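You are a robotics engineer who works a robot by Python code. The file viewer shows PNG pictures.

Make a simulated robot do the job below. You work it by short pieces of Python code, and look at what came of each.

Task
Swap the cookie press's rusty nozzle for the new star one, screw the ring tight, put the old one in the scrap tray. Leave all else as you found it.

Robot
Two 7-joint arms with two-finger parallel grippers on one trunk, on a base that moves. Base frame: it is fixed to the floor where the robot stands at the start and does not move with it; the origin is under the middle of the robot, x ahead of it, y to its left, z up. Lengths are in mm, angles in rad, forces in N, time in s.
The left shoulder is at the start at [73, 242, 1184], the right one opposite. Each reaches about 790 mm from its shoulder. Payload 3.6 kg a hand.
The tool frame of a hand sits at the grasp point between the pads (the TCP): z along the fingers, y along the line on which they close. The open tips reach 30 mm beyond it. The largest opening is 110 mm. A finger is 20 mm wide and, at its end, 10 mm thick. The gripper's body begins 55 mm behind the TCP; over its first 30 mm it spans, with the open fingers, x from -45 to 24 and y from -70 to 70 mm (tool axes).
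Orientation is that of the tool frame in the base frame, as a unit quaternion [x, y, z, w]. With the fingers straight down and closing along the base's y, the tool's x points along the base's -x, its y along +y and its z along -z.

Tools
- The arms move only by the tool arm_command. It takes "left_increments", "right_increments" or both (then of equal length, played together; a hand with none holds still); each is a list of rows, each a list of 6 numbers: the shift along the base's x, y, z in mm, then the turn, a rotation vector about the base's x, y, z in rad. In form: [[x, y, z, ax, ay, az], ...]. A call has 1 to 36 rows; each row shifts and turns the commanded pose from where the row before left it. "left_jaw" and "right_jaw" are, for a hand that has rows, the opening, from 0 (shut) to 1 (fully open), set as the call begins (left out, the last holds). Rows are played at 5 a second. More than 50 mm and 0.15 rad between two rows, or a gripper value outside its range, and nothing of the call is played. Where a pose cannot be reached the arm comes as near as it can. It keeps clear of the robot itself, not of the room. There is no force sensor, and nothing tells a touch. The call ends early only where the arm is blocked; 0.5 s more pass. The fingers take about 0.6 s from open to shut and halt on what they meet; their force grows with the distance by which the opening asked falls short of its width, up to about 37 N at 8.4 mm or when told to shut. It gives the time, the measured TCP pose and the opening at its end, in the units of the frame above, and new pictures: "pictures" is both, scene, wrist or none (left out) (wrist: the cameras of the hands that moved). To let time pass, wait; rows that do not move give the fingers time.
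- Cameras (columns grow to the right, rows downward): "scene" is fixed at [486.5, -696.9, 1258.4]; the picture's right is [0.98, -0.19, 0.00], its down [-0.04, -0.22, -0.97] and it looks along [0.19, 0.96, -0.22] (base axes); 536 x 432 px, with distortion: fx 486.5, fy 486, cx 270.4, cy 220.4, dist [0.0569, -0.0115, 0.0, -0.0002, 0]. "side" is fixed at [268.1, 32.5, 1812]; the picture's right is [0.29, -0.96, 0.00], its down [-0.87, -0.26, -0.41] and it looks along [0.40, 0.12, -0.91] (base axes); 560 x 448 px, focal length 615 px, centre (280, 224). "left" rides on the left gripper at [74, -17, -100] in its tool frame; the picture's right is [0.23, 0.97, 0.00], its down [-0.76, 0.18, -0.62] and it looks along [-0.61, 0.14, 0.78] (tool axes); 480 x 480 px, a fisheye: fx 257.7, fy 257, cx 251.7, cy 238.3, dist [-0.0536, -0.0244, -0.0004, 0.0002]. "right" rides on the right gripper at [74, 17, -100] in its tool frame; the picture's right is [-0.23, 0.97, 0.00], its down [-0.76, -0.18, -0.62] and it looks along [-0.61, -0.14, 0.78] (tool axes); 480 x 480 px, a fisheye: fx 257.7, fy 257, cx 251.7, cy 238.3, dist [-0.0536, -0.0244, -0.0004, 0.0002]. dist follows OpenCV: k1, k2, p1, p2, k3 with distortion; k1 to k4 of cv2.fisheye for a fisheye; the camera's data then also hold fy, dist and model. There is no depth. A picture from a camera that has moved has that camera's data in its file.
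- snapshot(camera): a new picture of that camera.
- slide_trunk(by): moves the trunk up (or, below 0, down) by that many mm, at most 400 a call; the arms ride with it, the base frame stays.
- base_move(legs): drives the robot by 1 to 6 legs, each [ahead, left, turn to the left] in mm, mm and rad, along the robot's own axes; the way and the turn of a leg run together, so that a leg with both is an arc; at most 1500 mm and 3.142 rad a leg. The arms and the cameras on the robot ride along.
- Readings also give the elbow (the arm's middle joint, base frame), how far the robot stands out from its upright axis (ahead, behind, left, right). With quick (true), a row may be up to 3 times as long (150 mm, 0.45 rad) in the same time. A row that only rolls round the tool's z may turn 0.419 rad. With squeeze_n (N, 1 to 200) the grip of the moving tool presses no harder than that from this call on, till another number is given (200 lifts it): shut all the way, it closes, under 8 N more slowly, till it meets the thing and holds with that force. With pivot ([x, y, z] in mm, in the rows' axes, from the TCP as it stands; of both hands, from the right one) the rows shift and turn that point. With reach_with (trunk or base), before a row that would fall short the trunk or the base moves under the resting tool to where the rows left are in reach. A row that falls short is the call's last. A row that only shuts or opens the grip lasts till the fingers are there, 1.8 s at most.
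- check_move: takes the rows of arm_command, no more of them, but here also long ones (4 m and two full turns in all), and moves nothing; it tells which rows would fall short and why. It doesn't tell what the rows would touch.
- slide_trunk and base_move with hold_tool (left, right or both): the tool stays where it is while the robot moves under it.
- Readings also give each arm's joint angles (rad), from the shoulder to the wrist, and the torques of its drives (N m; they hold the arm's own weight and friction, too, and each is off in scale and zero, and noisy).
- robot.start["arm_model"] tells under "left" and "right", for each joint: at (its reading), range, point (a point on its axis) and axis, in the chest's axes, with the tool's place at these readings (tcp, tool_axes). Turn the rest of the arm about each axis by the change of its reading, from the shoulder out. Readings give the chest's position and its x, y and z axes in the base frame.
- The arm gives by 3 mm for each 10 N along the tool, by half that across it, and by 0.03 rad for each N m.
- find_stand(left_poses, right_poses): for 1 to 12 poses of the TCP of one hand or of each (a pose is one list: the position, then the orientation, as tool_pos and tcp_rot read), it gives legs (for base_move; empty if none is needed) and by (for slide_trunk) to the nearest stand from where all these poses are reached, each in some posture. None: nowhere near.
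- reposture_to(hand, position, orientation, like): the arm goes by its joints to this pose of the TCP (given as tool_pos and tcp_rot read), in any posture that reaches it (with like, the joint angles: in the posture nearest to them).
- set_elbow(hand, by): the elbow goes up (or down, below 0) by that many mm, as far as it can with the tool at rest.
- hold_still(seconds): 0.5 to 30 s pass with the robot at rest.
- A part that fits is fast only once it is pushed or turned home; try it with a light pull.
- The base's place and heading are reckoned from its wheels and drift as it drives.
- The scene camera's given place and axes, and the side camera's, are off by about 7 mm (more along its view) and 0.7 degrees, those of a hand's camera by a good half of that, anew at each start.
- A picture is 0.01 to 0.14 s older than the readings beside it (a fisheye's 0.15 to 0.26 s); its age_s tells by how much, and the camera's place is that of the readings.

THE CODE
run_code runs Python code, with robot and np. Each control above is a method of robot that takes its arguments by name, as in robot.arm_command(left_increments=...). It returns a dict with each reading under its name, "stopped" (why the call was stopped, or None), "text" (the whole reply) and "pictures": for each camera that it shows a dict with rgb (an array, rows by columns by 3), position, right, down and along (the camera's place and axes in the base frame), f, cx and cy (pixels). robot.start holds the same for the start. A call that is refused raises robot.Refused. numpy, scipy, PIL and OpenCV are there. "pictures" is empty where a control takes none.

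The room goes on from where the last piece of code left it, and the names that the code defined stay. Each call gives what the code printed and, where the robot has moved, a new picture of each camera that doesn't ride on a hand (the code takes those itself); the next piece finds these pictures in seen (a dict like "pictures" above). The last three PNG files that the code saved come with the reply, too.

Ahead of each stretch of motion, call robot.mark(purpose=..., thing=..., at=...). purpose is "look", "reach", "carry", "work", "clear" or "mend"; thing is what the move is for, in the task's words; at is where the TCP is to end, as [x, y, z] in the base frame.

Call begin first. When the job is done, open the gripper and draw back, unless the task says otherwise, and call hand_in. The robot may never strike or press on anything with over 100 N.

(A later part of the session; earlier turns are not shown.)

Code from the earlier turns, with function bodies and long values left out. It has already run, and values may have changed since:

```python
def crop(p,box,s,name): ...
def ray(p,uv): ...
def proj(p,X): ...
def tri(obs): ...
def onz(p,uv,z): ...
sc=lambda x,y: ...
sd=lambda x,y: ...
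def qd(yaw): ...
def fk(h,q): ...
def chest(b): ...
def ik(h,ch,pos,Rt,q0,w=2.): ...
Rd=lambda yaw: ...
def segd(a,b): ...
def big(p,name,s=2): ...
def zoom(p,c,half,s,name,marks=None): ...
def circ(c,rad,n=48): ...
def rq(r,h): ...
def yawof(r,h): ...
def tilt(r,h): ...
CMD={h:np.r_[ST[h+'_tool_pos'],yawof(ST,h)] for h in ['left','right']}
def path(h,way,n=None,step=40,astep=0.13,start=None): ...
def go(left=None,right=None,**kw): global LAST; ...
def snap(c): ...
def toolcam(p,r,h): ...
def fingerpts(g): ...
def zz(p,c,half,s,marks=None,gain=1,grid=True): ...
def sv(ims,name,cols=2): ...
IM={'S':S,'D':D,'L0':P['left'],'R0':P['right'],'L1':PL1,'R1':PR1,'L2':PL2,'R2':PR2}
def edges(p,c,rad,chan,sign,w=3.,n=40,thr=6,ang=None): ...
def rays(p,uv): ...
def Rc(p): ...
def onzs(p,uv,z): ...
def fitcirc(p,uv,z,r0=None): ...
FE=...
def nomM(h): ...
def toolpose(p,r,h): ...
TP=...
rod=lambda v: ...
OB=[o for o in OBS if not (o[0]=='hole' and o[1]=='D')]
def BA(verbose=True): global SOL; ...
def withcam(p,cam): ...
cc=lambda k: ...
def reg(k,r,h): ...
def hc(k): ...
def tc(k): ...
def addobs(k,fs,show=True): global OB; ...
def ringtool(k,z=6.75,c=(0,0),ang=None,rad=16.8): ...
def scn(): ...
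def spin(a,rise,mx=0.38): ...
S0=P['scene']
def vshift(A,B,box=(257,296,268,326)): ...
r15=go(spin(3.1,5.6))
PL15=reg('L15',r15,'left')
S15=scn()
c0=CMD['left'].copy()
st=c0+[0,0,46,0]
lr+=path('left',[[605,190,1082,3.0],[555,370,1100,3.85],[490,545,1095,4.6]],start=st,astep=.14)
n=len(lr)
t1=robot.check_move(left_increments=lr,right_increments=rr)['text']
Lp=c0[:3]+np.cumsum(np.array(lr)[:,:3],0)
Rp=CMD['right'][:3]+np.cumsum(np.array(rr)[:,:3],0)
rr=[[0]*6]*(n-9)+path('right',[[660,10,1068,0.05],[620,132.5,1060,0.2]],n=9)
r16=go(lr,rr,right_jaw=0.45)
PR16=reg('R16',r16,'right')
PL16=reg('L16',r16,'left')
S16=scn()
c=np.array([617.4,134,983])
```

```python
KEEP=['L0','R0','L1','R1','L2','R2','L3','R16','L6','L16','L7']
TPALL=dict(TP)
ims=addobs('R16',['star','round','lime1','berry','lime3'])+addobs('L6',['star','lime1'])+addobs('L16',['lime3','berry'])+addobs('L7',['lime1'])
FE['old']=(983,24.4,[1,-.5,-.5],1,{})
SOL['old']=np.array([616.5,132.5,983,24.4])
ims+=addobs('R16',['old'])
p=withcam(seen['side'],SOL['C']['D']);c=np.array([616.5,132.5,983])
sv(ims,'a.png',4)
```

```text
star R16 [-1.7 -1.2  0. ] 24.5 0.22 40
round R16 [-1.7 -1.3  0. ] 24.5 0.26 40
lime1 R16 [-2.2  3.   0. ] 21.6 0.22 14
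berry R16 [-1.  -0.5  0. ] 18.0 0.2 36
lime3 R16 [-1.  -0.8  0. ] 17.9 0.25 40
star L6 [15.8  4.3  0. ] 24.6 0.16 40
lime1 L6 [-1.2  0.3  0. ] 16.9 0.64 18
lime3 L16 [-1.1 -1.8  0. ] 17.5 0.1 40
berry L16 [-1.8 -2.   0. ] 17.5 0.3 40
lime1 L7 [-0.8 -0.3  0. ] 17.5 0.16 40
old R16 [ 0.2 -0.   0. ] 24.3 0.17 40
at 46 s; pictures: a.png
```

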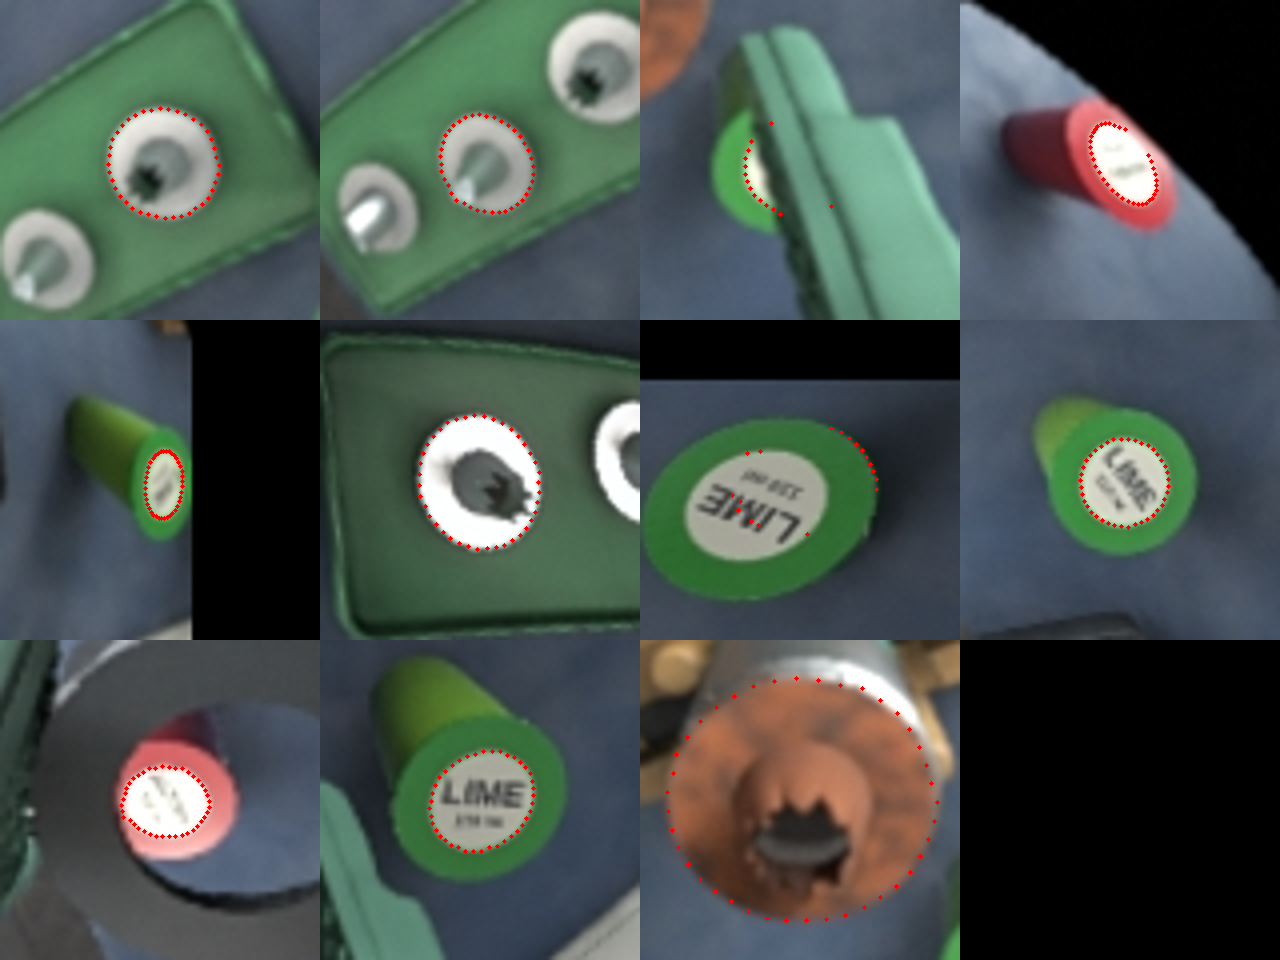

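```python
import time
OB=[o for o in OB if o[1] not in ('L6','R16','L16')]
reg('R16',r16,'right');reg('L16',r16,'left')
TPALL.update(TP)
for k in list(TP):
    if k not in KEEP or k=='L6': TP.pop(k)
ims=addobs('R16',['star','round','berry','lime3','old'])+addobs('L16',['lime3','berry'])
IM['D2']=snap('side');IM['S2']=snap('scene')
for k,k2,an in (('D','D2',lambda a:abs(a-np.pi)<2.3),('S','S2',lambda a:2.6<a<6.2)):
    p=withcam(IM[k2],SOL['C'][k]);c=np.array([616.7,132.5,983]);e=edges(p,c,24.3,[1,-.5,-.5],1,w=2,thr=3,ang=an);print(k,fitcirc(p,e,983))
    OB.append(('old',k,e));ims.append(zz(p,proj(p,c)[0],20,8,e,grid=False))
BA();sv(ims[-2:],'a.png')
cR=cc('R16');print('old from TCP',SOL['old'][:3]-TP['R16'][0]-SOL['R16'][:3])
big(IM['R16'],'b.png')
```

```text
star R16 [-1.8 -1.2  0. ] 24.5 0.21 40
round R16 [-1.8 -1.3  0. ] 24.5 0.26 40
berry R16 [-1.  -0.5  0. ] 17.9 0.2 36
lime3 R16 [-1.  -0.8  0. ] 17.9 0.28 40
old R16 [ 0.2 -0.1  0. ] 24.3 0.17 40
lime3 L16 [-1.2 -1.7  0. ] 17.6 0.12 40
berry L16 [-1.8 -2.   0. ] 17.5 0.31 40
D (array([616.84735197, 133.32187429, 983.        ]), np.float64(24.036150997516103), np.float64(0.2817230683578096))
S (array([617.12077549, 133.34752842, 983.        ]), np.float64(23.66713574037058), np.float64(0.6381724721397068))
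S [-2.6    1.366  0.817 -0.004  0.001  0.014] +- [3.861 2.938 3.923 0.003 0.004 0.004]
D [-0.245 -2.292 -0.373 -0.002  0.014 -0.007] +- [3.171 2.805 1.913 0.002 0.003 0.003]
mL [-0.467 -2.208 -7.235  0.001  0.     0.007] +- [0.615 0.244 0.935 0.001 0.002 0.001]
mR [-4.818 -1.138 -0.312 -0.003  0.002  0.003] +- [0.58  0.228 0.912 0.001 0.002 0.001]
L0 [ 0.116  0.106  0.113  0.    -0.    -0.   ] +- [0.576 0.573 0.594 0.001 0.001 0.001]
R0 [-0.04  -0.07   0.007 -0.     0.     0.   ] +- [0.568 0.569 0.513 0.001 0.001 0.001]
L1 [-0.888 -0.335  0.068 -0.001  0.002 -0.004] +- [0.722 0.569 0.538 0.001 0.002 0.001]
R1 [-1.659 -1.158  0.127 -0.     0.002 -0.003] +- [0.616 0.548 0.393 0.001 0.002 0.001]
L2 [ 0.445  0.403 -0.645  0.     0.     0.001] +- [0.414 0.402 0.411 0.001 0.001 0.001]
R2 [ 0.179 -0.045  0.054 -0.    -0.     0.   ] +- [0.499 0.506 0.558 0.001 0.001 0.001]
L3 [-0.024  0.307  0.389 -0.    -0.001  0.001] +- [0.392 0.39  0.407 0.001 0.002 0.001]
L7 [ 0.161 -0.153  0.099 -0.    -0.    -0.   ] +- [0.503 0.46  0.552 0.001 0.001 0.001]
R16 [ 0.501  0.451 -0.111  0.    -0.001  0.001] +- [0.494 0.506 0.403 0.001 0.002 0.001]
L16 [ 0.237  0.134 -0.2    0.    -0.     0.001] +- [0.547 0.571 0.561 0.001 0.001 0.001]
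drift [ 5.612  2.812 -0.004] +- [1.009 1.218 0.002]
pad [ 9.851 30.129  0.898] +- [0.13  0.501 0.315]
scr [ 23.059 -64.451  25.174  45.859] +- [0.49  0.828 0.265 0.471]
berry [476.414 385.526 849.026  17.651] +- [0.543 0.506 1.144 0.126]
hole [616.565 133.742 986.479  16.758] +- [0.686 0.361 1.379 0.14 ]
leaf [ 725.308 -169.139  791.244   24.402] +- [0.879 0.831 1.275 0.189]
lime1 [733.215 207.369 848.93   17.473] +- [0.617 0.422 1.159 0.147]
lime2 [820.937 -22.978 848.859  17.474] +- [0.875 0.679 1.18  0.233]
lime3 [612.366 533.544 848.927  17.553] +- [0.618 0.63  1.171 0.161]
old [616.482 132.968 984.595  24.141] +- [0.683 0.494 1.388 0.196]
round [711.406 -98.582 791.271  24.321] +- [0.797 0.683 1.266 0.15 ]
star [674.961 -31.176 791.252  24.308] +- [0.699 0.554 1.246 0.132]
cost 61.44021361889876 2277 grip 0.8098444784626282
old from TCP [ -3.31622891  -0.09822774 -74.47159471]
at 46 s; pictures: a.png, b.png
```

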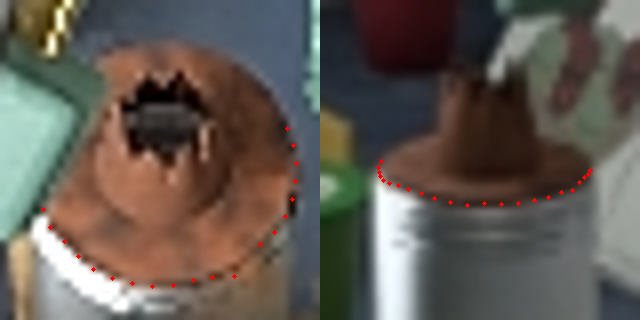

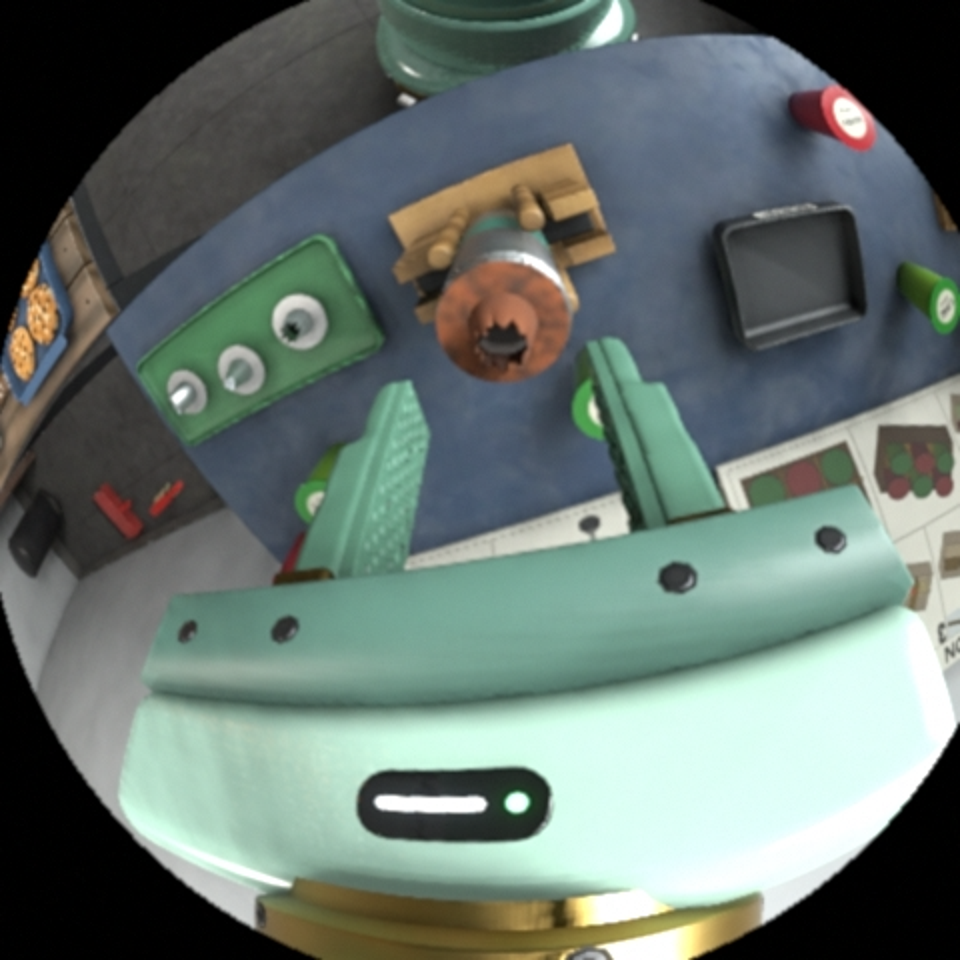

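```python
def reg(k,r,h):
    time.sleep(0.3);p=snap(h);IM[k]=p;TP[k]=toolpose(p,r,h);return p
robot.mark(purpose="reach",thing="rusty nozzle",at=[616.5,133,1017])
r17=go(right=path('right',[[616.8,132.6,1017.2,0.2]],n=4))
reg('R17',r17,'right');print(TP['R17'][0])
def flangetool(k,z,ch,ang=None,c=(0,0),rad=24.3,thr=3):
    p=tc(k);c=np.array([c[0],c[1],z])
    for it in range(3):
        e=edges(p,c,rad,ch,1,w=5 if it==0 else 1.5,thr=thr,ang=ang)
        c,rad,er=fitcirc(p,e,z)
    print(k,'flange in tool',c.round(2),round(rad,2),round(er,2),len(e));return c,rad,e
c,rad,e=flangetool('R17',32.5,[1,-.5,-.5],ang=lambda a:abs(np.sin(a))<.88)
sv([zz(IM['R17'],(252,190),60,9,e)],'a.png',1)
sv([zz(S16,(260,265),30,10),zz(scn(),(260,265),30,10)],'b.png')
```

```text
right cmd [ 616.8  132.6 1017.2    0.2] got [616.1, 132.5, 1016.5] yaw 0.198 tilt [-0.0024  0.0038] gap 49.0
   q [2.019, 0.682, -1.819, 2.241, -1.915, 1.653, -1.988] tau [14.8, 0.71, 4.89, -1.27, 0.29, 0.17, -0.15] elbow [667.1, -150.7, 1254.9]
t 47.6 stopped None chest [275.4, 154.8, 1187.0]
[ 616.2648759   133.47937869 1015.57842849]
R17 flange in tool [-0.87  0.28 32.5 ] 24.37 0.19 24
at 48 s; pictures: scene, side, a.png, b.png
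```

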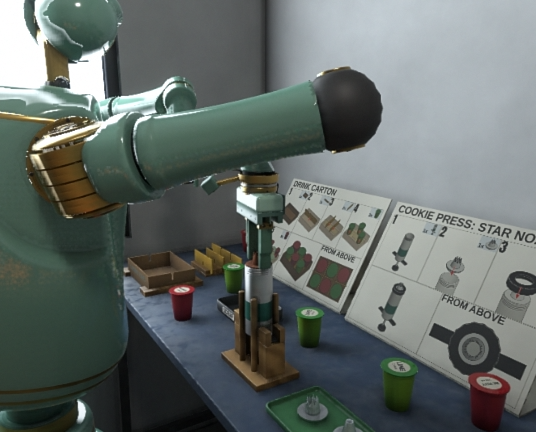

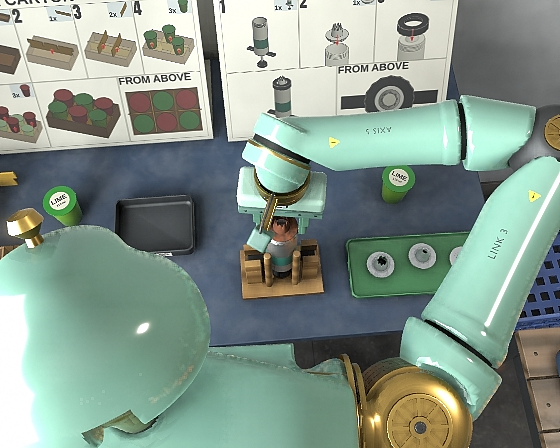

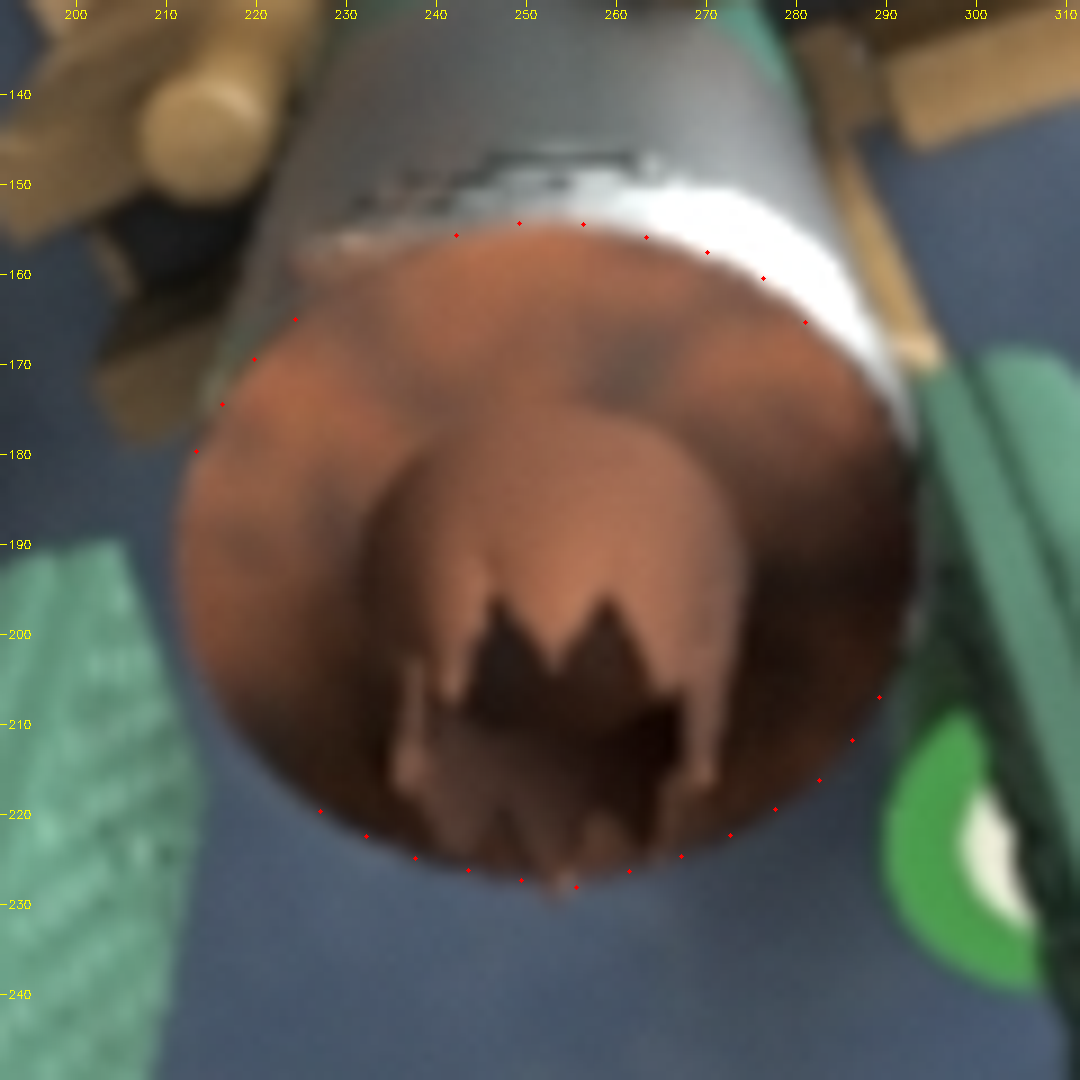

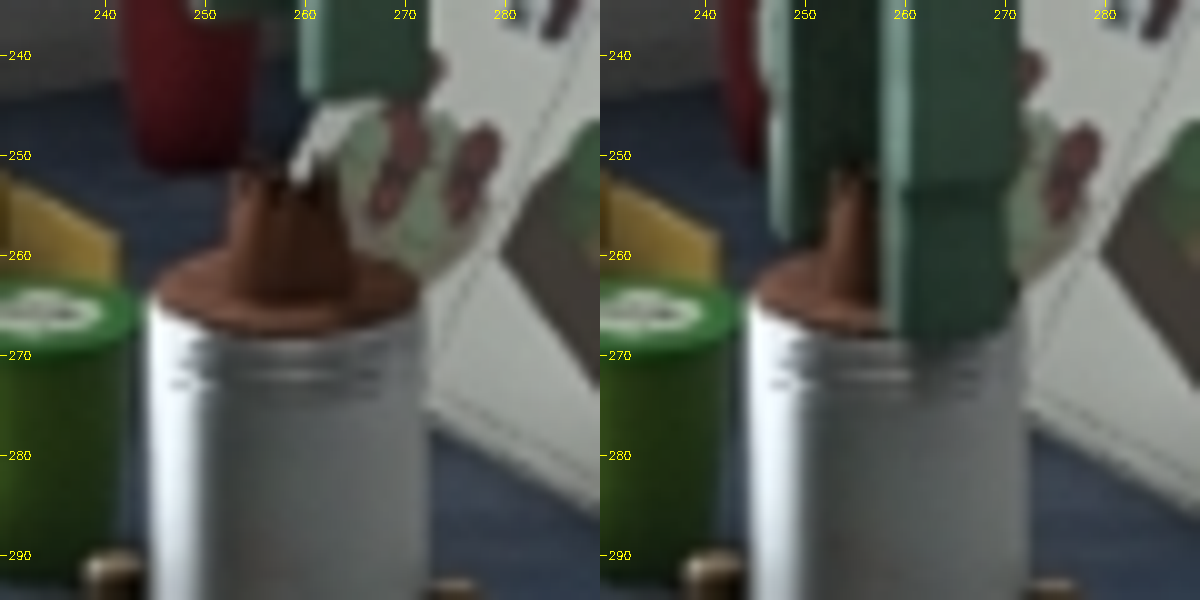

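```python
robot.mark(purpose="reach",thing="rusty nozzle",at=[616.5,133,1017])
r18=go(right=[[0]*6],right_jaw=0,squeeze_n=20)
reg('R18',r18,'right');c,rad,e=flangetool('R18',32.5,[1,-.5,-.5],ang=lambda a:abs(np.sin(a))<.5)
if 18<r18['right_finger_gap']<27:
    robot.mark(purpose="carry",thing="rusty nozzle",at=[616.5,133,1042])
    r19=go(right=[[0,0,5,0,0,0],[0,0,10,0,0,0],[0,0,10,0,0,0]])
    reg('R19',r19,'right');S19=scn();print('barrel lift',vshift(S0,S19))
    sv([zz(IM['R18'],(252,190),60,5),zz(IM['R19'],(252,190),60,5)],'a.png')
    sv([zz(S16,(260,260),30,10),zz(S19,(260,260),30,10)],'b.png')
```

```text
right cmd [ 616.8  132.6 1017.2    0.2] got [616.4, 132.6, 1016.0] yaw 0.2 tilt [-0.0062  0.0014] gap 23.1
   q [2.019, 0.681, -1.819, 2.239, -1.915, 1.655, -1.99] tau [14.22, -0.5, 4.63, -1.53, 0.16, 0.08, -0.12] elbow [665.8, -148.0, 1256.8]
t 48.9 stopped None chest [275.3, 154.8, 1187.1]
R18 flange in tool [-0.91 -0.15 32.5 ] 24.65 0.14 11
right cmd [ 616.8  132.6 1042.2    0.2] got [618.1, 131.4, 1042.3] yaw 0.2 tilt [-0.0062  0.0014] gap 22.9
   q [2.072, 0.686, -1.784, 2.227, -1.859, 1.7, -2.028] tau [14.77, -0.01, 4.87, -1.81, 0.27, 0.24, -0.16] elbow [664.9, -155.1, 1269.0]
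t 49.9 stopped None chest [275.3, 154.8, 1187.1]
barrel lift -0.0
at 50 s; pictures: scene, side, a.png, b.png
```

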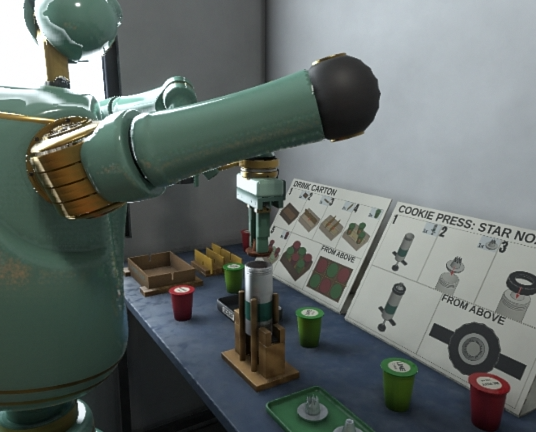

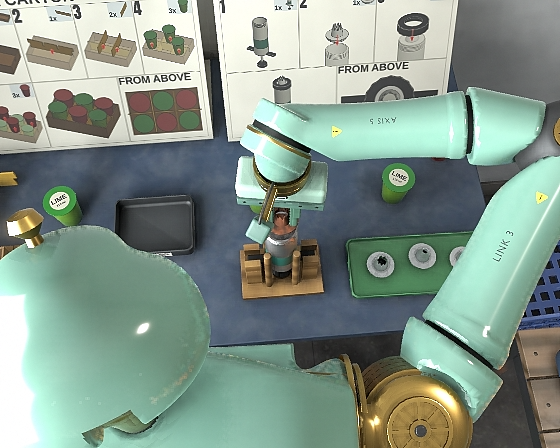

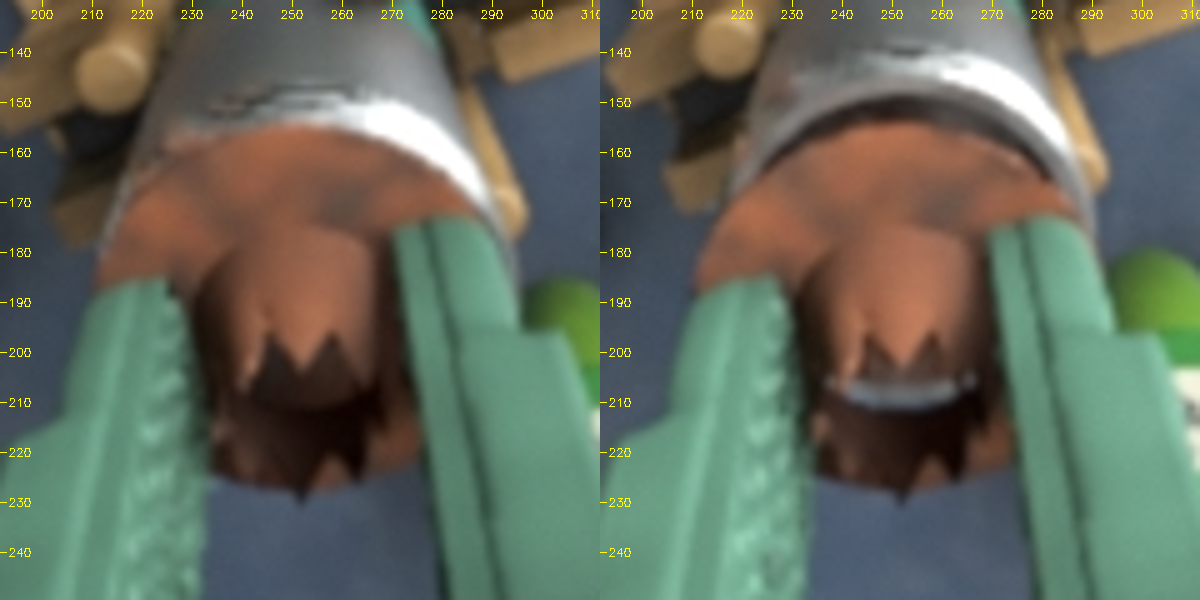

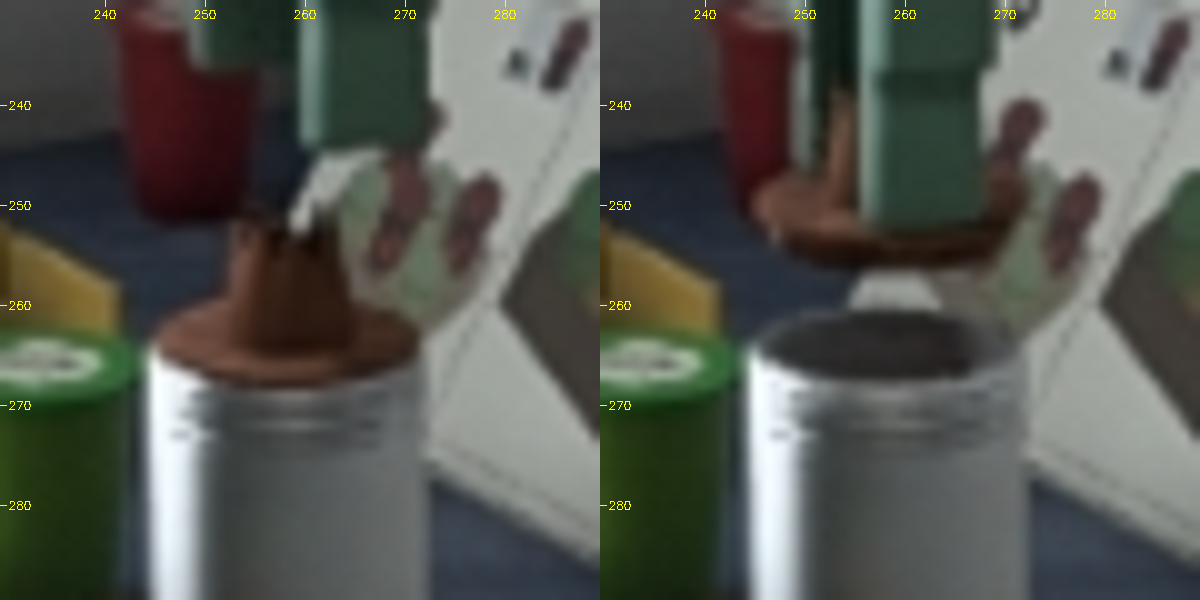

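```python
sa=lambda x,y:(90+x/4-.375,170+y/4-.375)
cor=[]
for a,b,d in [((719/2,224/2),(707/2,276/2),sa(410,318)),((855/2,205/2),(841/2,281/2),sa(103,336)),((864/2,314/2),(835/2,389/2),sa(108,122)),((751/2,347/2),(711/2,394/2),sa(405,104))]:
    X,e=tri([(cc('R16'),a),(cc('L2'),b),(cc('D'),d)]);print(X,e);cor.append(X)
print(np.mean(cor,0))
CH=(np.array(LAST['chest position']),np.array(LAST['chest axes']).T)
def simrows(h,rows,q0,start):
    q=np.array(q0);x=np.array(start,float);out=[]
    for r_ in rows:
        x=x+np.array(r_)[[0,1,2,5]];q,e,pts=ik(h,CH,x[:3],Rd(x[3]),q,w=1.);out.append((x.copy(),q,e,pts))
    return out
def clr(a,b,top=983):
    t=np.linspace(0,1,40)[:,None];X=a+(b-a)*t
    return np.hypot(np.maximum(X[:,2]-top,0),np.maximum(np.hypot(X[:,0]-616.5,X[:,1]-133)-25,0)).min()
rr=path('right',[[620,200,1040,0.26],[628,310,975,0.34],[630,358,885,0.36],[630,362,850,0.36]],step=36)
print(robot.check_move(right_increments=rr+[[0,0,-26,0,0,0]])['text'])
for x,q,e,pts in simrows('right',rr+[[0,0,-26,0,0,0]],LAST['right_joint angles'],CMD['right']): print(x.round(1),q.round(2),round(e,1),pts[3].round(),round(clr(pts[3],pts[5])),round(clr(pts[5],x[:3]+[0,0,55])))
```

```text
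[604.2 291.6 801.5] [3.1, 3.1, 2.4]
[556.2 414.7 812.4] [3.9, 4.7, 1.6]
[654.5 452.8 811.9] [3.4, 3.2, 0.3]
[697.3 325.9 817.2] [1.5, 1.0, 0.6]
[628.05 371.25 810.75]
every row is in reach
[ 617.6  152.3 1042.     0.2] [ 2.06  0.61 -1.77  2.17 -1.86  1.7  -2.03] 0.0 [ 667. -130. 1270.] 249 114
[ 619.1  183.3 1040.9    0.2] [ 2.04  0.51 -1.76  2.08 -1.86  1.7  -2.05] 0.0 [ 673.  -99. 1269.] 249 116
[ 621.   216.  1037.4    0.3] [ 2.    0.41 -1.74  1.98 -1.87  1.71 -2.07] 0.0 [ 676.  -66. 1263.] 250 124
[ 623.5  248.7 1024.     0.3] [ 1.95  0.31 -1.73  1.87 -1.91  1.71 -2.1 ] 0.0 [ 677.  -33. 1250.] 241 132
[ 625.9  279.4 1003.3    0.3] [ 1.9   0.21 -1.74  1.75 -1.94  1.69 -2.13] 0.0 [ 675.   -3. 1234.] 226 143
[627.7 305.2 980.    0.3] [ 1.84  0.13 -1.75  1.64 -1.97  1.67 -2.16] 0.0 [ 671.   23. 1217.] 210 157
[628.8 326.2 955.    0.3] [ 1.78  0.06 -1.77  1.54 -2.    1.65 -2.18] 0.0 [ 665.   44. 1198.] 192 171
[629.6 344.6 924.    0.4] [ 1.71 -0.   -1.79  1.44 -2.03  1.62 -2.21] 0.0 [ 658.   63. 1175.] 169 187
[630.  356.8 890.8   0.4] [ 1.63 -0.06 -1.81  1.34 -2.07  1.58 -2.23] 0.0 [ 649.   77. 1152.] 145 199
[630.  361.1 864.    0.4] [ 1.58 -0.08 -1.83  1.28 -2.09  1.54 -2.23] 0.0 [ 643.   83. 1134.] 126 203
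[630.  362.  850.    0.4] [ 1.56 -0.09 -1.85  1.25 -2.09  1.51 -2.23] 0.0 [ 640.   86. 1127.] 117 204
[630.  362.  824.    0.4] [ 1.5  -0.11 -1.87  1.2  -2.1   1.47 -2.23] 0.0 [ 634.   89. 1110.] 98 204
at 50 s; pictures: scene, side
```

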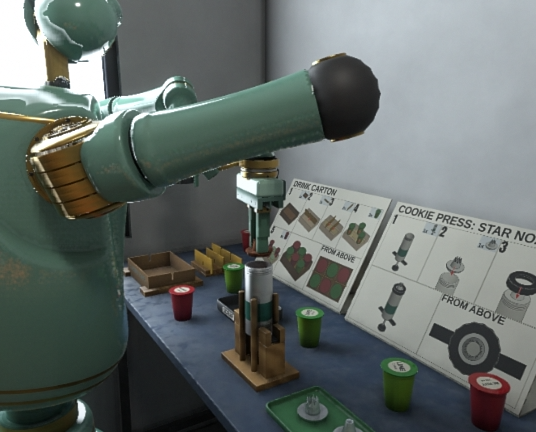

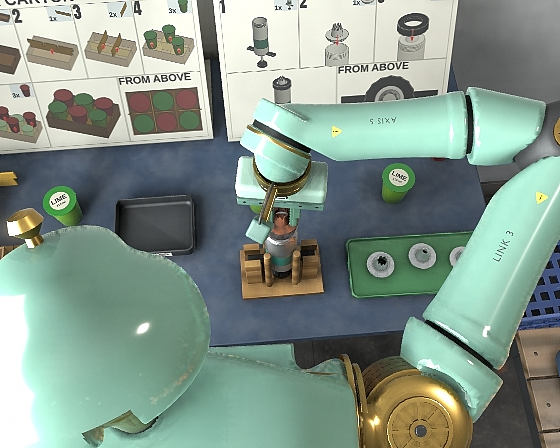

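```python
rr=path('right',[[620,200,1040,0.26],[628,310,975,0.34],[630,358,890,0.36],[630,362,858,0.36]],step=36)
robot.mark(purpose="carry",thing="rusty nozzle",at=[630,362,824])
r20=go(right=rr)
reg('R20',r20,'right');S20=scn()
_,_,pts=fk('right',r20['right_joint angles']);pts=pts@np.array(r20['chest axes'])+r20['chest position'];print('forearm clearance',clr(pts[3],pts[5]))
big(IM['R20'],'a.png')
```

```text
right cmd [630.   362.   858.     0.36] got [628.7, 363.8, 859.0] yaw 0.362 tilt [ 0.0004 -0.002 ] gap 22.9
   q [1.641, -0.112, -1.934, 1.274, -1.951, 1.431, -2.185] tau [17.4, -0.12, 5.19, -0.89, 0.2, 0.05, -0.14] elbow [642.5, 89.9, 1153.3]
t 52.5 stopped None chest [275.3, 154.9, 1187.1]
forearm clearance 134.73182795235425
at 52 s; pictures: scene, side, a.png
```

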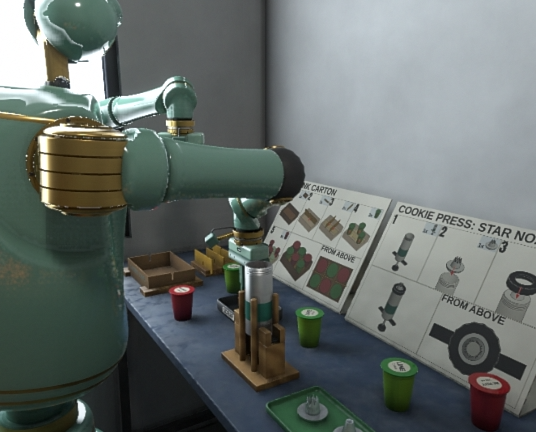

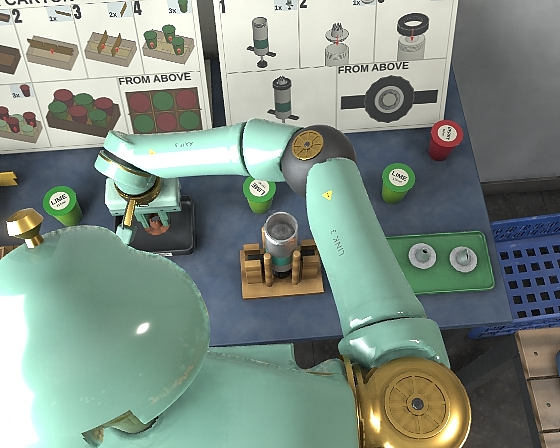

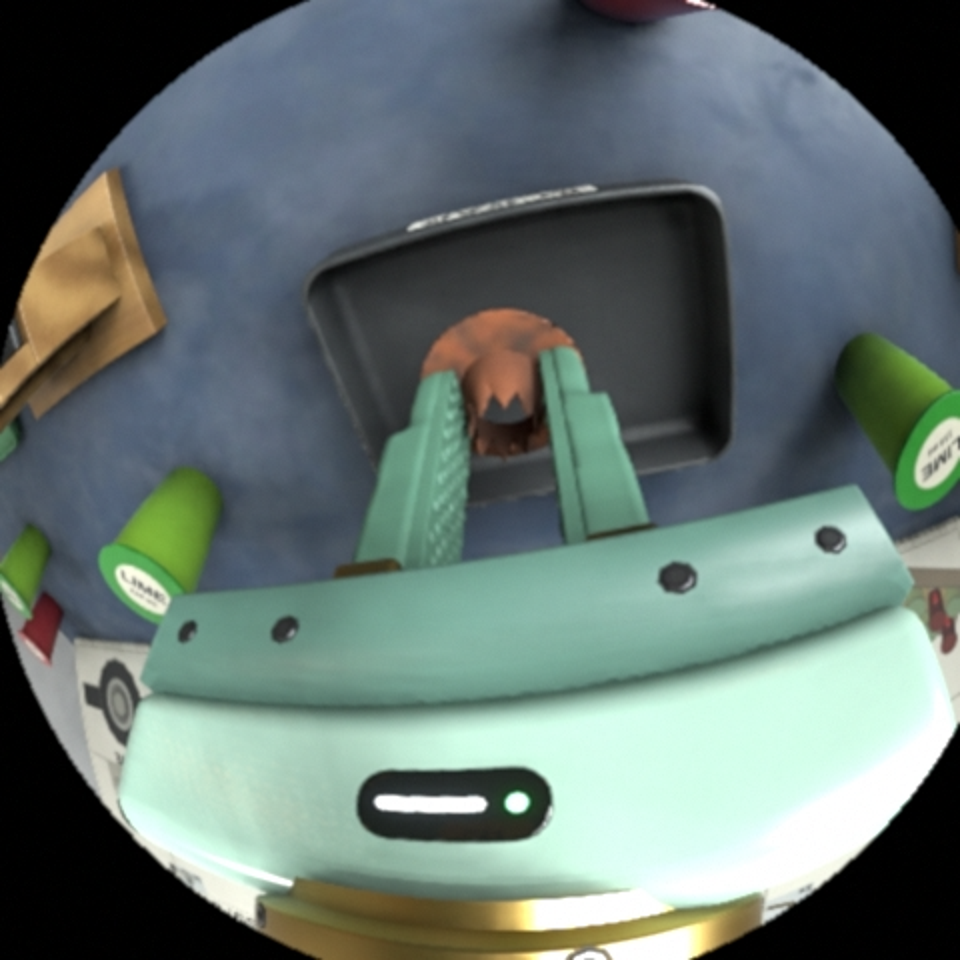

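```python
robot.mark(purpose="carry",thing="rusty nozzle",at=[630,362,823])
r21=go(right=[[0,0,-14,0,0,0],[0,0,-14,0,0,0],[0,0,-7,0,0,0]])
reg('R21',r21,'right')
robot.mark(purpose="clear",thing="rusty nozzle",at=[630,362,823])
r22=go(right=[[0]*6],right_jaw=0.42)
reg('R22',r22,'right')
for k in ('R20','R21','R22'): flangetool(k,32.5,[1,-.5,-.5],ang=lambda a:abs(np.sin(a))<.5)
sv([zz(IM['R21'],(252,190),60,5),zz(IM['R22'],(252,190),60,5)],'a.png')
rr=path('right',[[630,361,870,0.35],[628,315,985,0.32],[625,215,1052,0.27],[640,95,1055,0.23],[668,-5,985,0.2],[675,-31,900,0.2],[675,-31,868,0.2]],step=42)
print(robot.check_move(right_increments=rr+[[0,0,-45,0,0,0]])['text'])
for x,q,e,pts in simrows('right',rr+[[0,0,-45,0,0,0]],LAST['right_joint angles'],CMD['right']): print(x.round(1),q.round(2),round(e,1),pts[3].round(),round(clr(pts[3],pts[5])),round(clr(pts[5],x[:3]+[0,0,55])),round(clr(x[:3]-[0,0,30],x[:3]+[0,0,55])))
```

```text
right cmd [630.   362.   823.     0.36] got [629.1, 361.6, 824.8] yaw 0.362 tilt [0.002  0.0004] gap 22.9
   q [1.567, -0.134, -1.967, 1.203, -1.97, 1.379, -2.19] tau [17.53, -0.43, 4.84, -1.23, 0.35, 0.12, -0.16] elbow [635.2, 97.1, 1127.7]
t 53.4 stopped None chest [275.4, 155.0, 1187.0]
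right cmd [630.   362.   823.     0.36] got [629.4, 363.9, 823.4] yaw 0.362 tilt [ 0.0004 -0.002 ] gap 45.9
   q [1.566, -0.136, -1.967, 1.197, -1.969, 1.379, -2.194] tau [18.09, -0.69, 4.58, -0.68, 0.2, 0.1, -0.15] elbow [633.5, 97.4, 1128.1]
t 54.0 stopped None chest [275.4, 155.0, 1187.0]
R20 flange in tool [-0.8  -0.29 32.5 ] 24.64 0.21 13
R21 flange in tool [-1.01 -0.76 32.5 ] 24.59 0.22 13
R22 flange in tool [ 0.01 -0.34 32.5 ] 24.33 0.19 14
every row is in reach
[630.  361.7 846.4   0.4] [ 1.59 -0.11 -1.91  1.24 -2.01  1.45 -2.2 ] 0.0 [ 639.   90. 1135.] 121 204 204
[630.  359.7 883.8   0.3] [ 1.66 -0.08 -1.88  1.32 -1.98  1.5  -2.19] 0.0 [ 646.   84. 1159.] 148 202 202
[629.4 347.8 926.    0.3] [ 1.75 -0.02 -1.84  1.42 -1.95  1.56 -2.17] 0.0 [ 655.   69. 1188.] 177 190 190
[628.5 328.3 965.1   0.3] [ 1.83  0.05 -1.8   1.54 -1.93  1.61 -2.15] 0.0 [ 663.   47. 1214.] 205 175 171
[627.6 305.4 996.8   0.3] [ 1.89  0.13 -1.76  1.64 -1.91  1.67 -2.14] 0.0 [ 669.   23. 1233.] 226 163 148
[ 626.3  272.4 1027.1    0.3] [ 1.96  0.24 -1.73  1.77 -1.89  1.71 -2.13] 0.0 [ 673.  -11. 1253.] 247 152 116
[ 625.2  233.4 1048.4    0.3] [ 2.01  0.36 -1.72  1.9  -1.86  1.74 -2.11] 0.0 [ 675.  -50. 1267.] 262 142 84
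[ 625.8  193.9 1053.     0.3] [ 2.04  0.49 -1.73  2.02 -1.85  1.73 -2.1 ] 0.0 [ 673.  -90. 1273.] 262 130 54
[ 630.7  150.7 1054.3    0.2] [ 2.07  0.63 -1.75  2.13 -1.85  1.74 -2.13] 0.0 [ 666. -135. 1272.] 261 126 41
[ 637.6  108.4 1055.     0.2] [ 2.1   0.78 -1.78  2.21 -1.86  1.76 -2.2 ] 0.0 [ 653. -180. 1269.] 262 127 43
[ 645.6   69.7 1049.7    0.2] [ 2.11  0.91 -1.81  2.26 -1.9   1.79 -2.28] 0.0 [ 637. -219. 1259.] 261 130 58
[ 656.6   31.6 1026.4    0.2] [ 2.08  1.05 -1.87  2.29 -1.97  1.77 -2.36] 0.0 [ 618. -254. 1241.] 248 129 85
[666.1   1.6 995.    0.2] [ 2.03  1.15 -1.93  2.29 -2.05  1.73 -2.43] 0.0 [ 602. -278. 1222.] 233 133 115
[671.2 -16.8 961.1   0.2] [ 1.96  1.21 -1.97  2.28 -2.12  1.66 -2.45] 0.0 [ 592. -290. 1206.] 215 138 134
[674.6 -29.4 918.7   0.2] [ 1.85  1.23 -2.    2.24 -2.19  1.55 -2.44] 0.0 [ 589. -294. 1189.] 194 147 147
[675.  -31.  885.    0.2] [ 1.77  1.21 -2.03  2.21 -2.23  1.46 -2.39] 0.0 [ 594. -289. 1178.] 175 149 149
[675.  -31.  868.    0.2] [ 1.72  1.19 -2.04  2.18 -2.25  1.41 -2.37] 0.0 [ 597. -286. 1172.] 167 149 149
[675.  -31.  823.    0.2] [ 1.62  1.13 -2.07  2.1  -2.3   1.29 -2.3 ] 0.0 [ 606. -274. 1155.] 152 149 149
at 54 s; pictures: scene, side, a.png
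```

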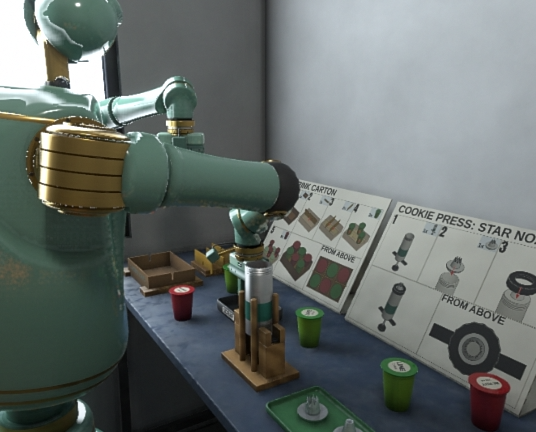

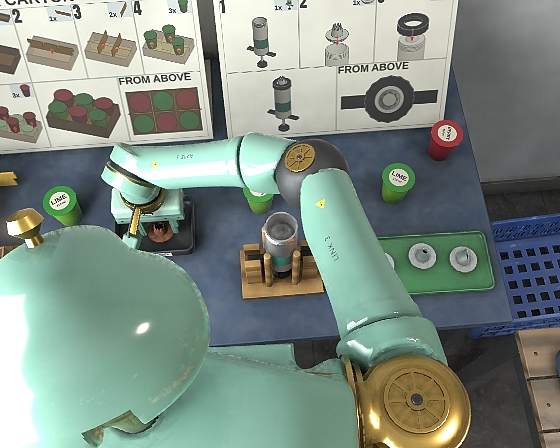

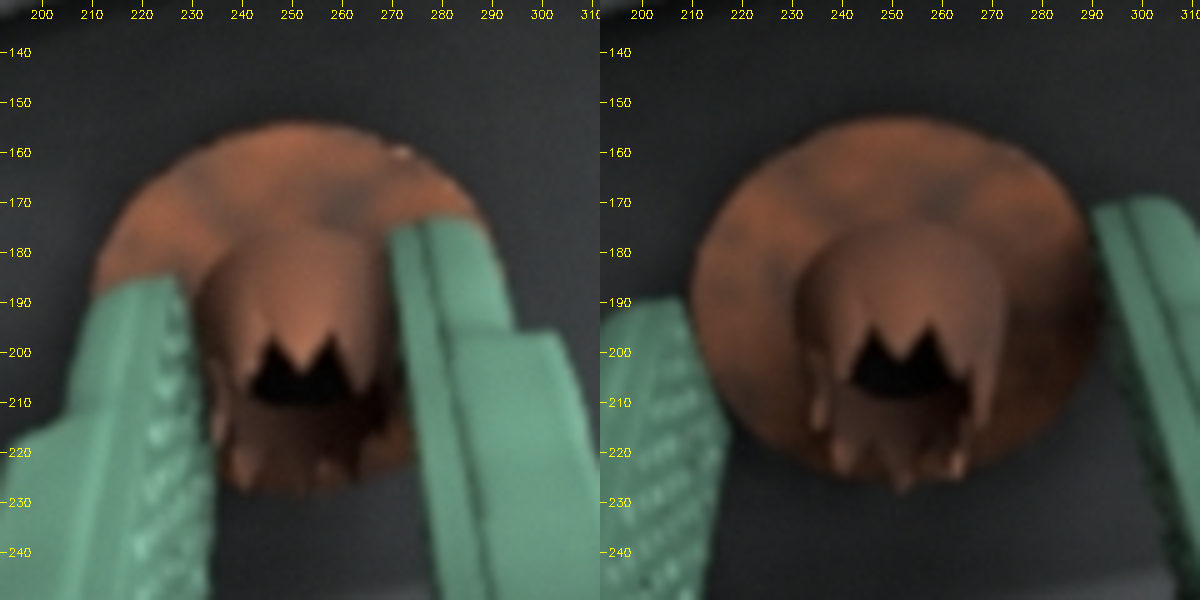

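```python
rr=path('right',[[630,361,870,0.35],[628,315,985,0.32],[625,215,1058,0.27],[640,95,1060,0.23],[668,-5,985,0.2],[675,-31,900,0.2],[675,-31,865,0.2]],step=42)
robot.mark(purpose="reach",thing="new star nozzle",at=[675,-31,824])
r23=go(right=rr,right_jaw=0.45)
reg('R23',r23,'right');print(TP['R23'][0])
ims=addobs('R23',['star','round'])
sv([zz(IM['R23'],proj(hc('R23'),SOL['star'][:3])[0],60,9,OB[-2][2])],'a.png',1);big(IM['R23'],'b.png')
```

```text
right cmd [675.  -31.  865.    0.2] got [671.0, -31.1, 865.1] yaw 0.2 tilt [-0.0018 -0.0022] gap 49.6
   q [1.777, 1.173, -2.124, 2.192, -2.246, 1.37, -2.323] tau [11.25, 0.96, 4.08, 0.18, 0.05, 0.12, -0.1] elbow [602.6, -281.9, 1180.2]
t 57.9 stopped None chest [276.0, 155.3, 1188.6]
[670.36523134 -29.94034093 864.05898624]
star R23 [-1.2  0.1  0. ] 23.9 0.11 40
round R23 [-1.4  1.1  0. ] 24.4 0.17 21
at 58 s; pictures: scene, side, a.png, b.png
```

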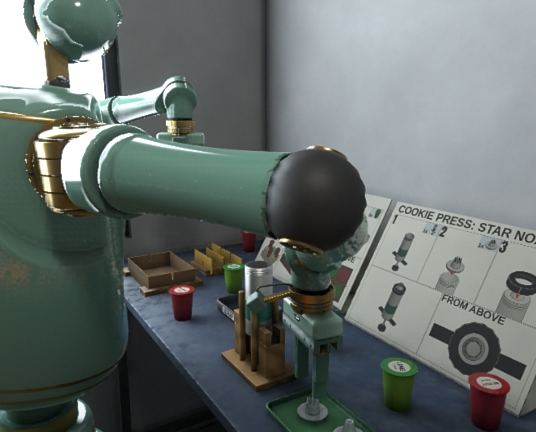

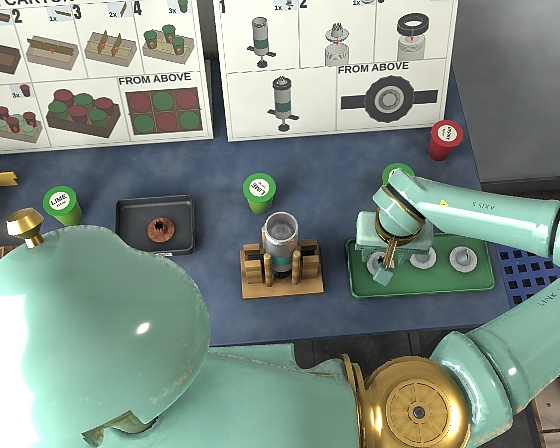

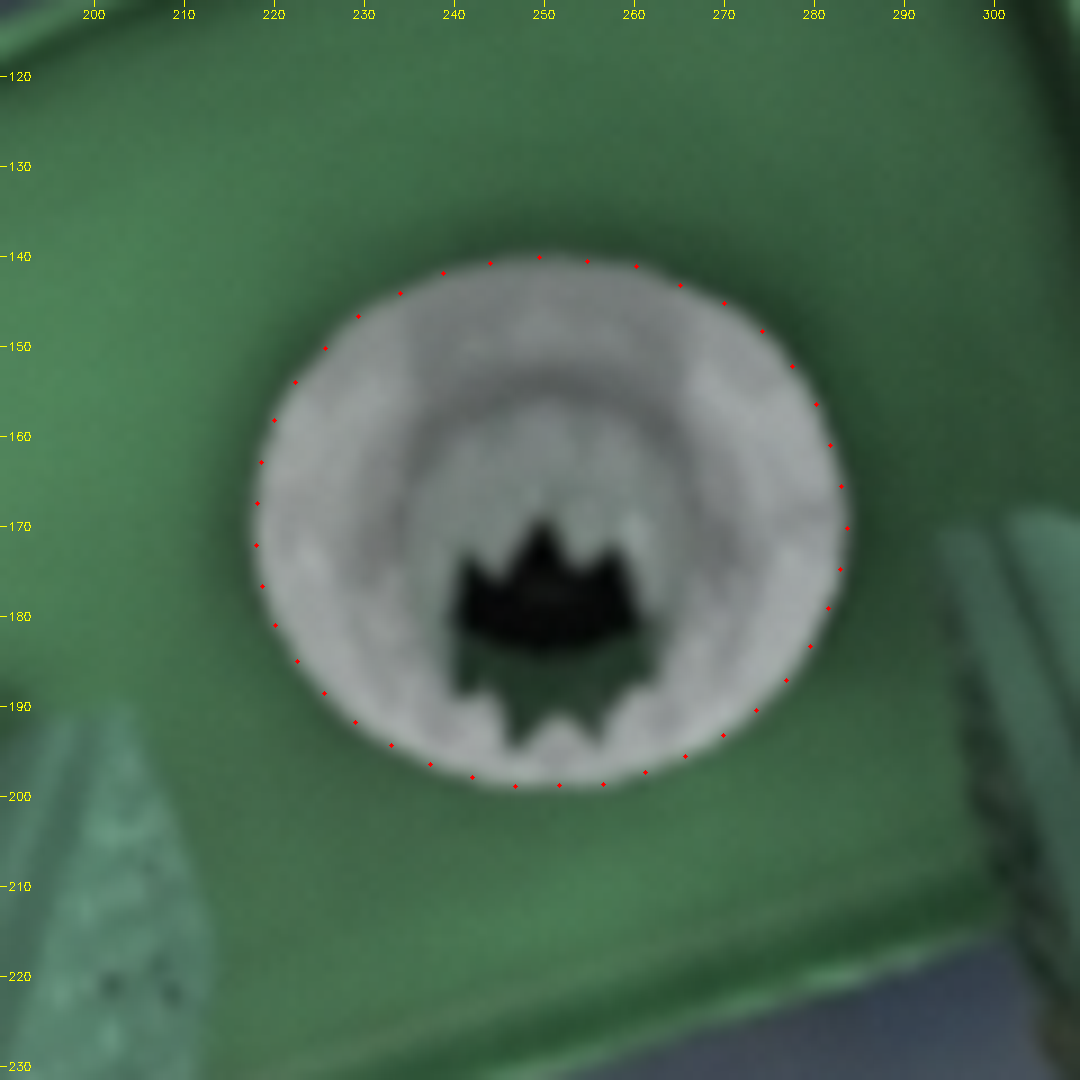

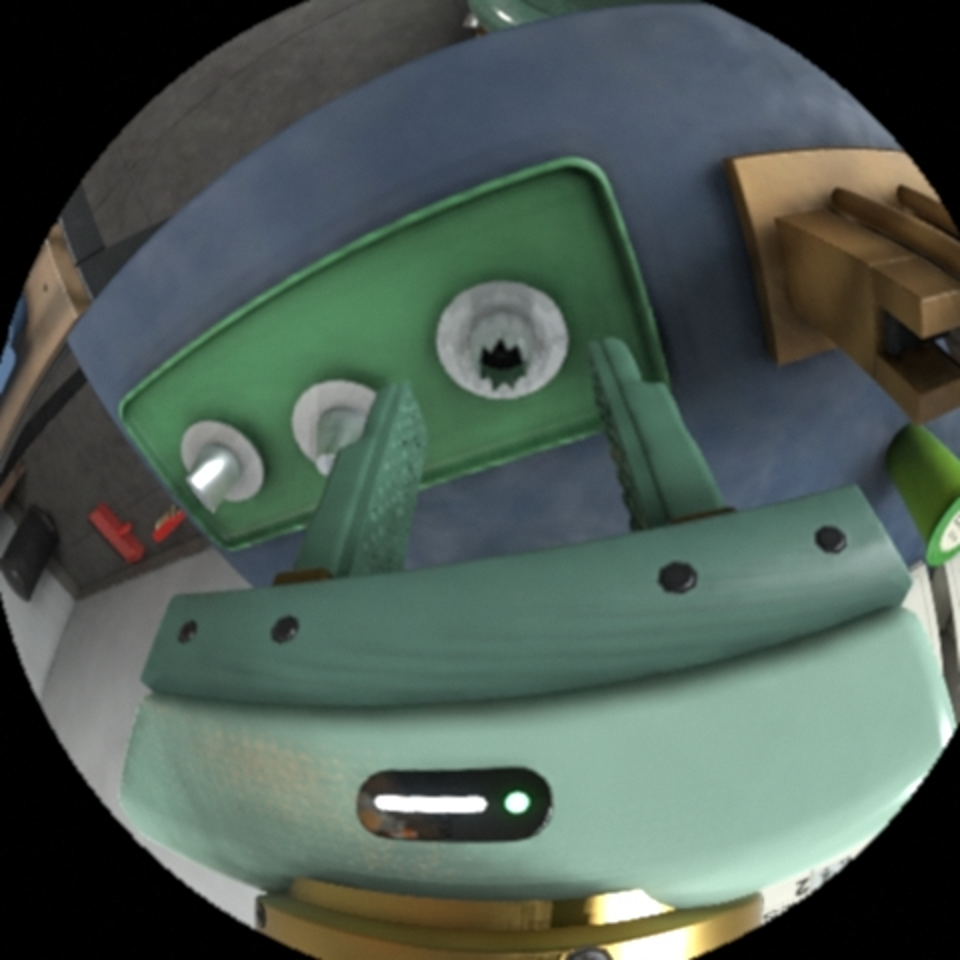

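```python
robot.mark(purpose="reach",thing="new star nozzle",at=[674.5,-31,823])
r24=go(right=path('right',[CMD['right']+[3.6,-0.8,-41.5,0]],n=4))
reg('R24',r24,'right');print(TP['R24'][0])
c,rad,e=flangetool('R24',32.5,[.5,-.4,.5],ang=lambda a:abs(np.sin(a))<.88)
sv([zz(IM['R24'],(252,190),60,9,e)],'a.png',1)
sv([zz(scn(),(313,400),30,10)],'b.png',1)
```

```text
right cmd [678.6 -31.8 823.5   0.2] got [674.8, -32.3, 823.4] yaw 0.2 tilt [-0.0018 -0.0022] gap 49.6
   q [1.667, 1.126, -2.133, 2.103, -2.279, 1.262, -2.283] tau [11.29, 2.1, 3.88, 0.32, 0.35, 0.09, -0.21] elbow [608.7, -273.7, 1163.0]
t 59.0 stopped None chest [276.0, 155.2, 1188.6]
[675.19283565 -32.23562697 822.74188396]
R24 flange in tool [ 1.25  0.19 32.5 ] 23.77 0.09 26
at 59 s; pictures: scene, side, a.png, b.png
```

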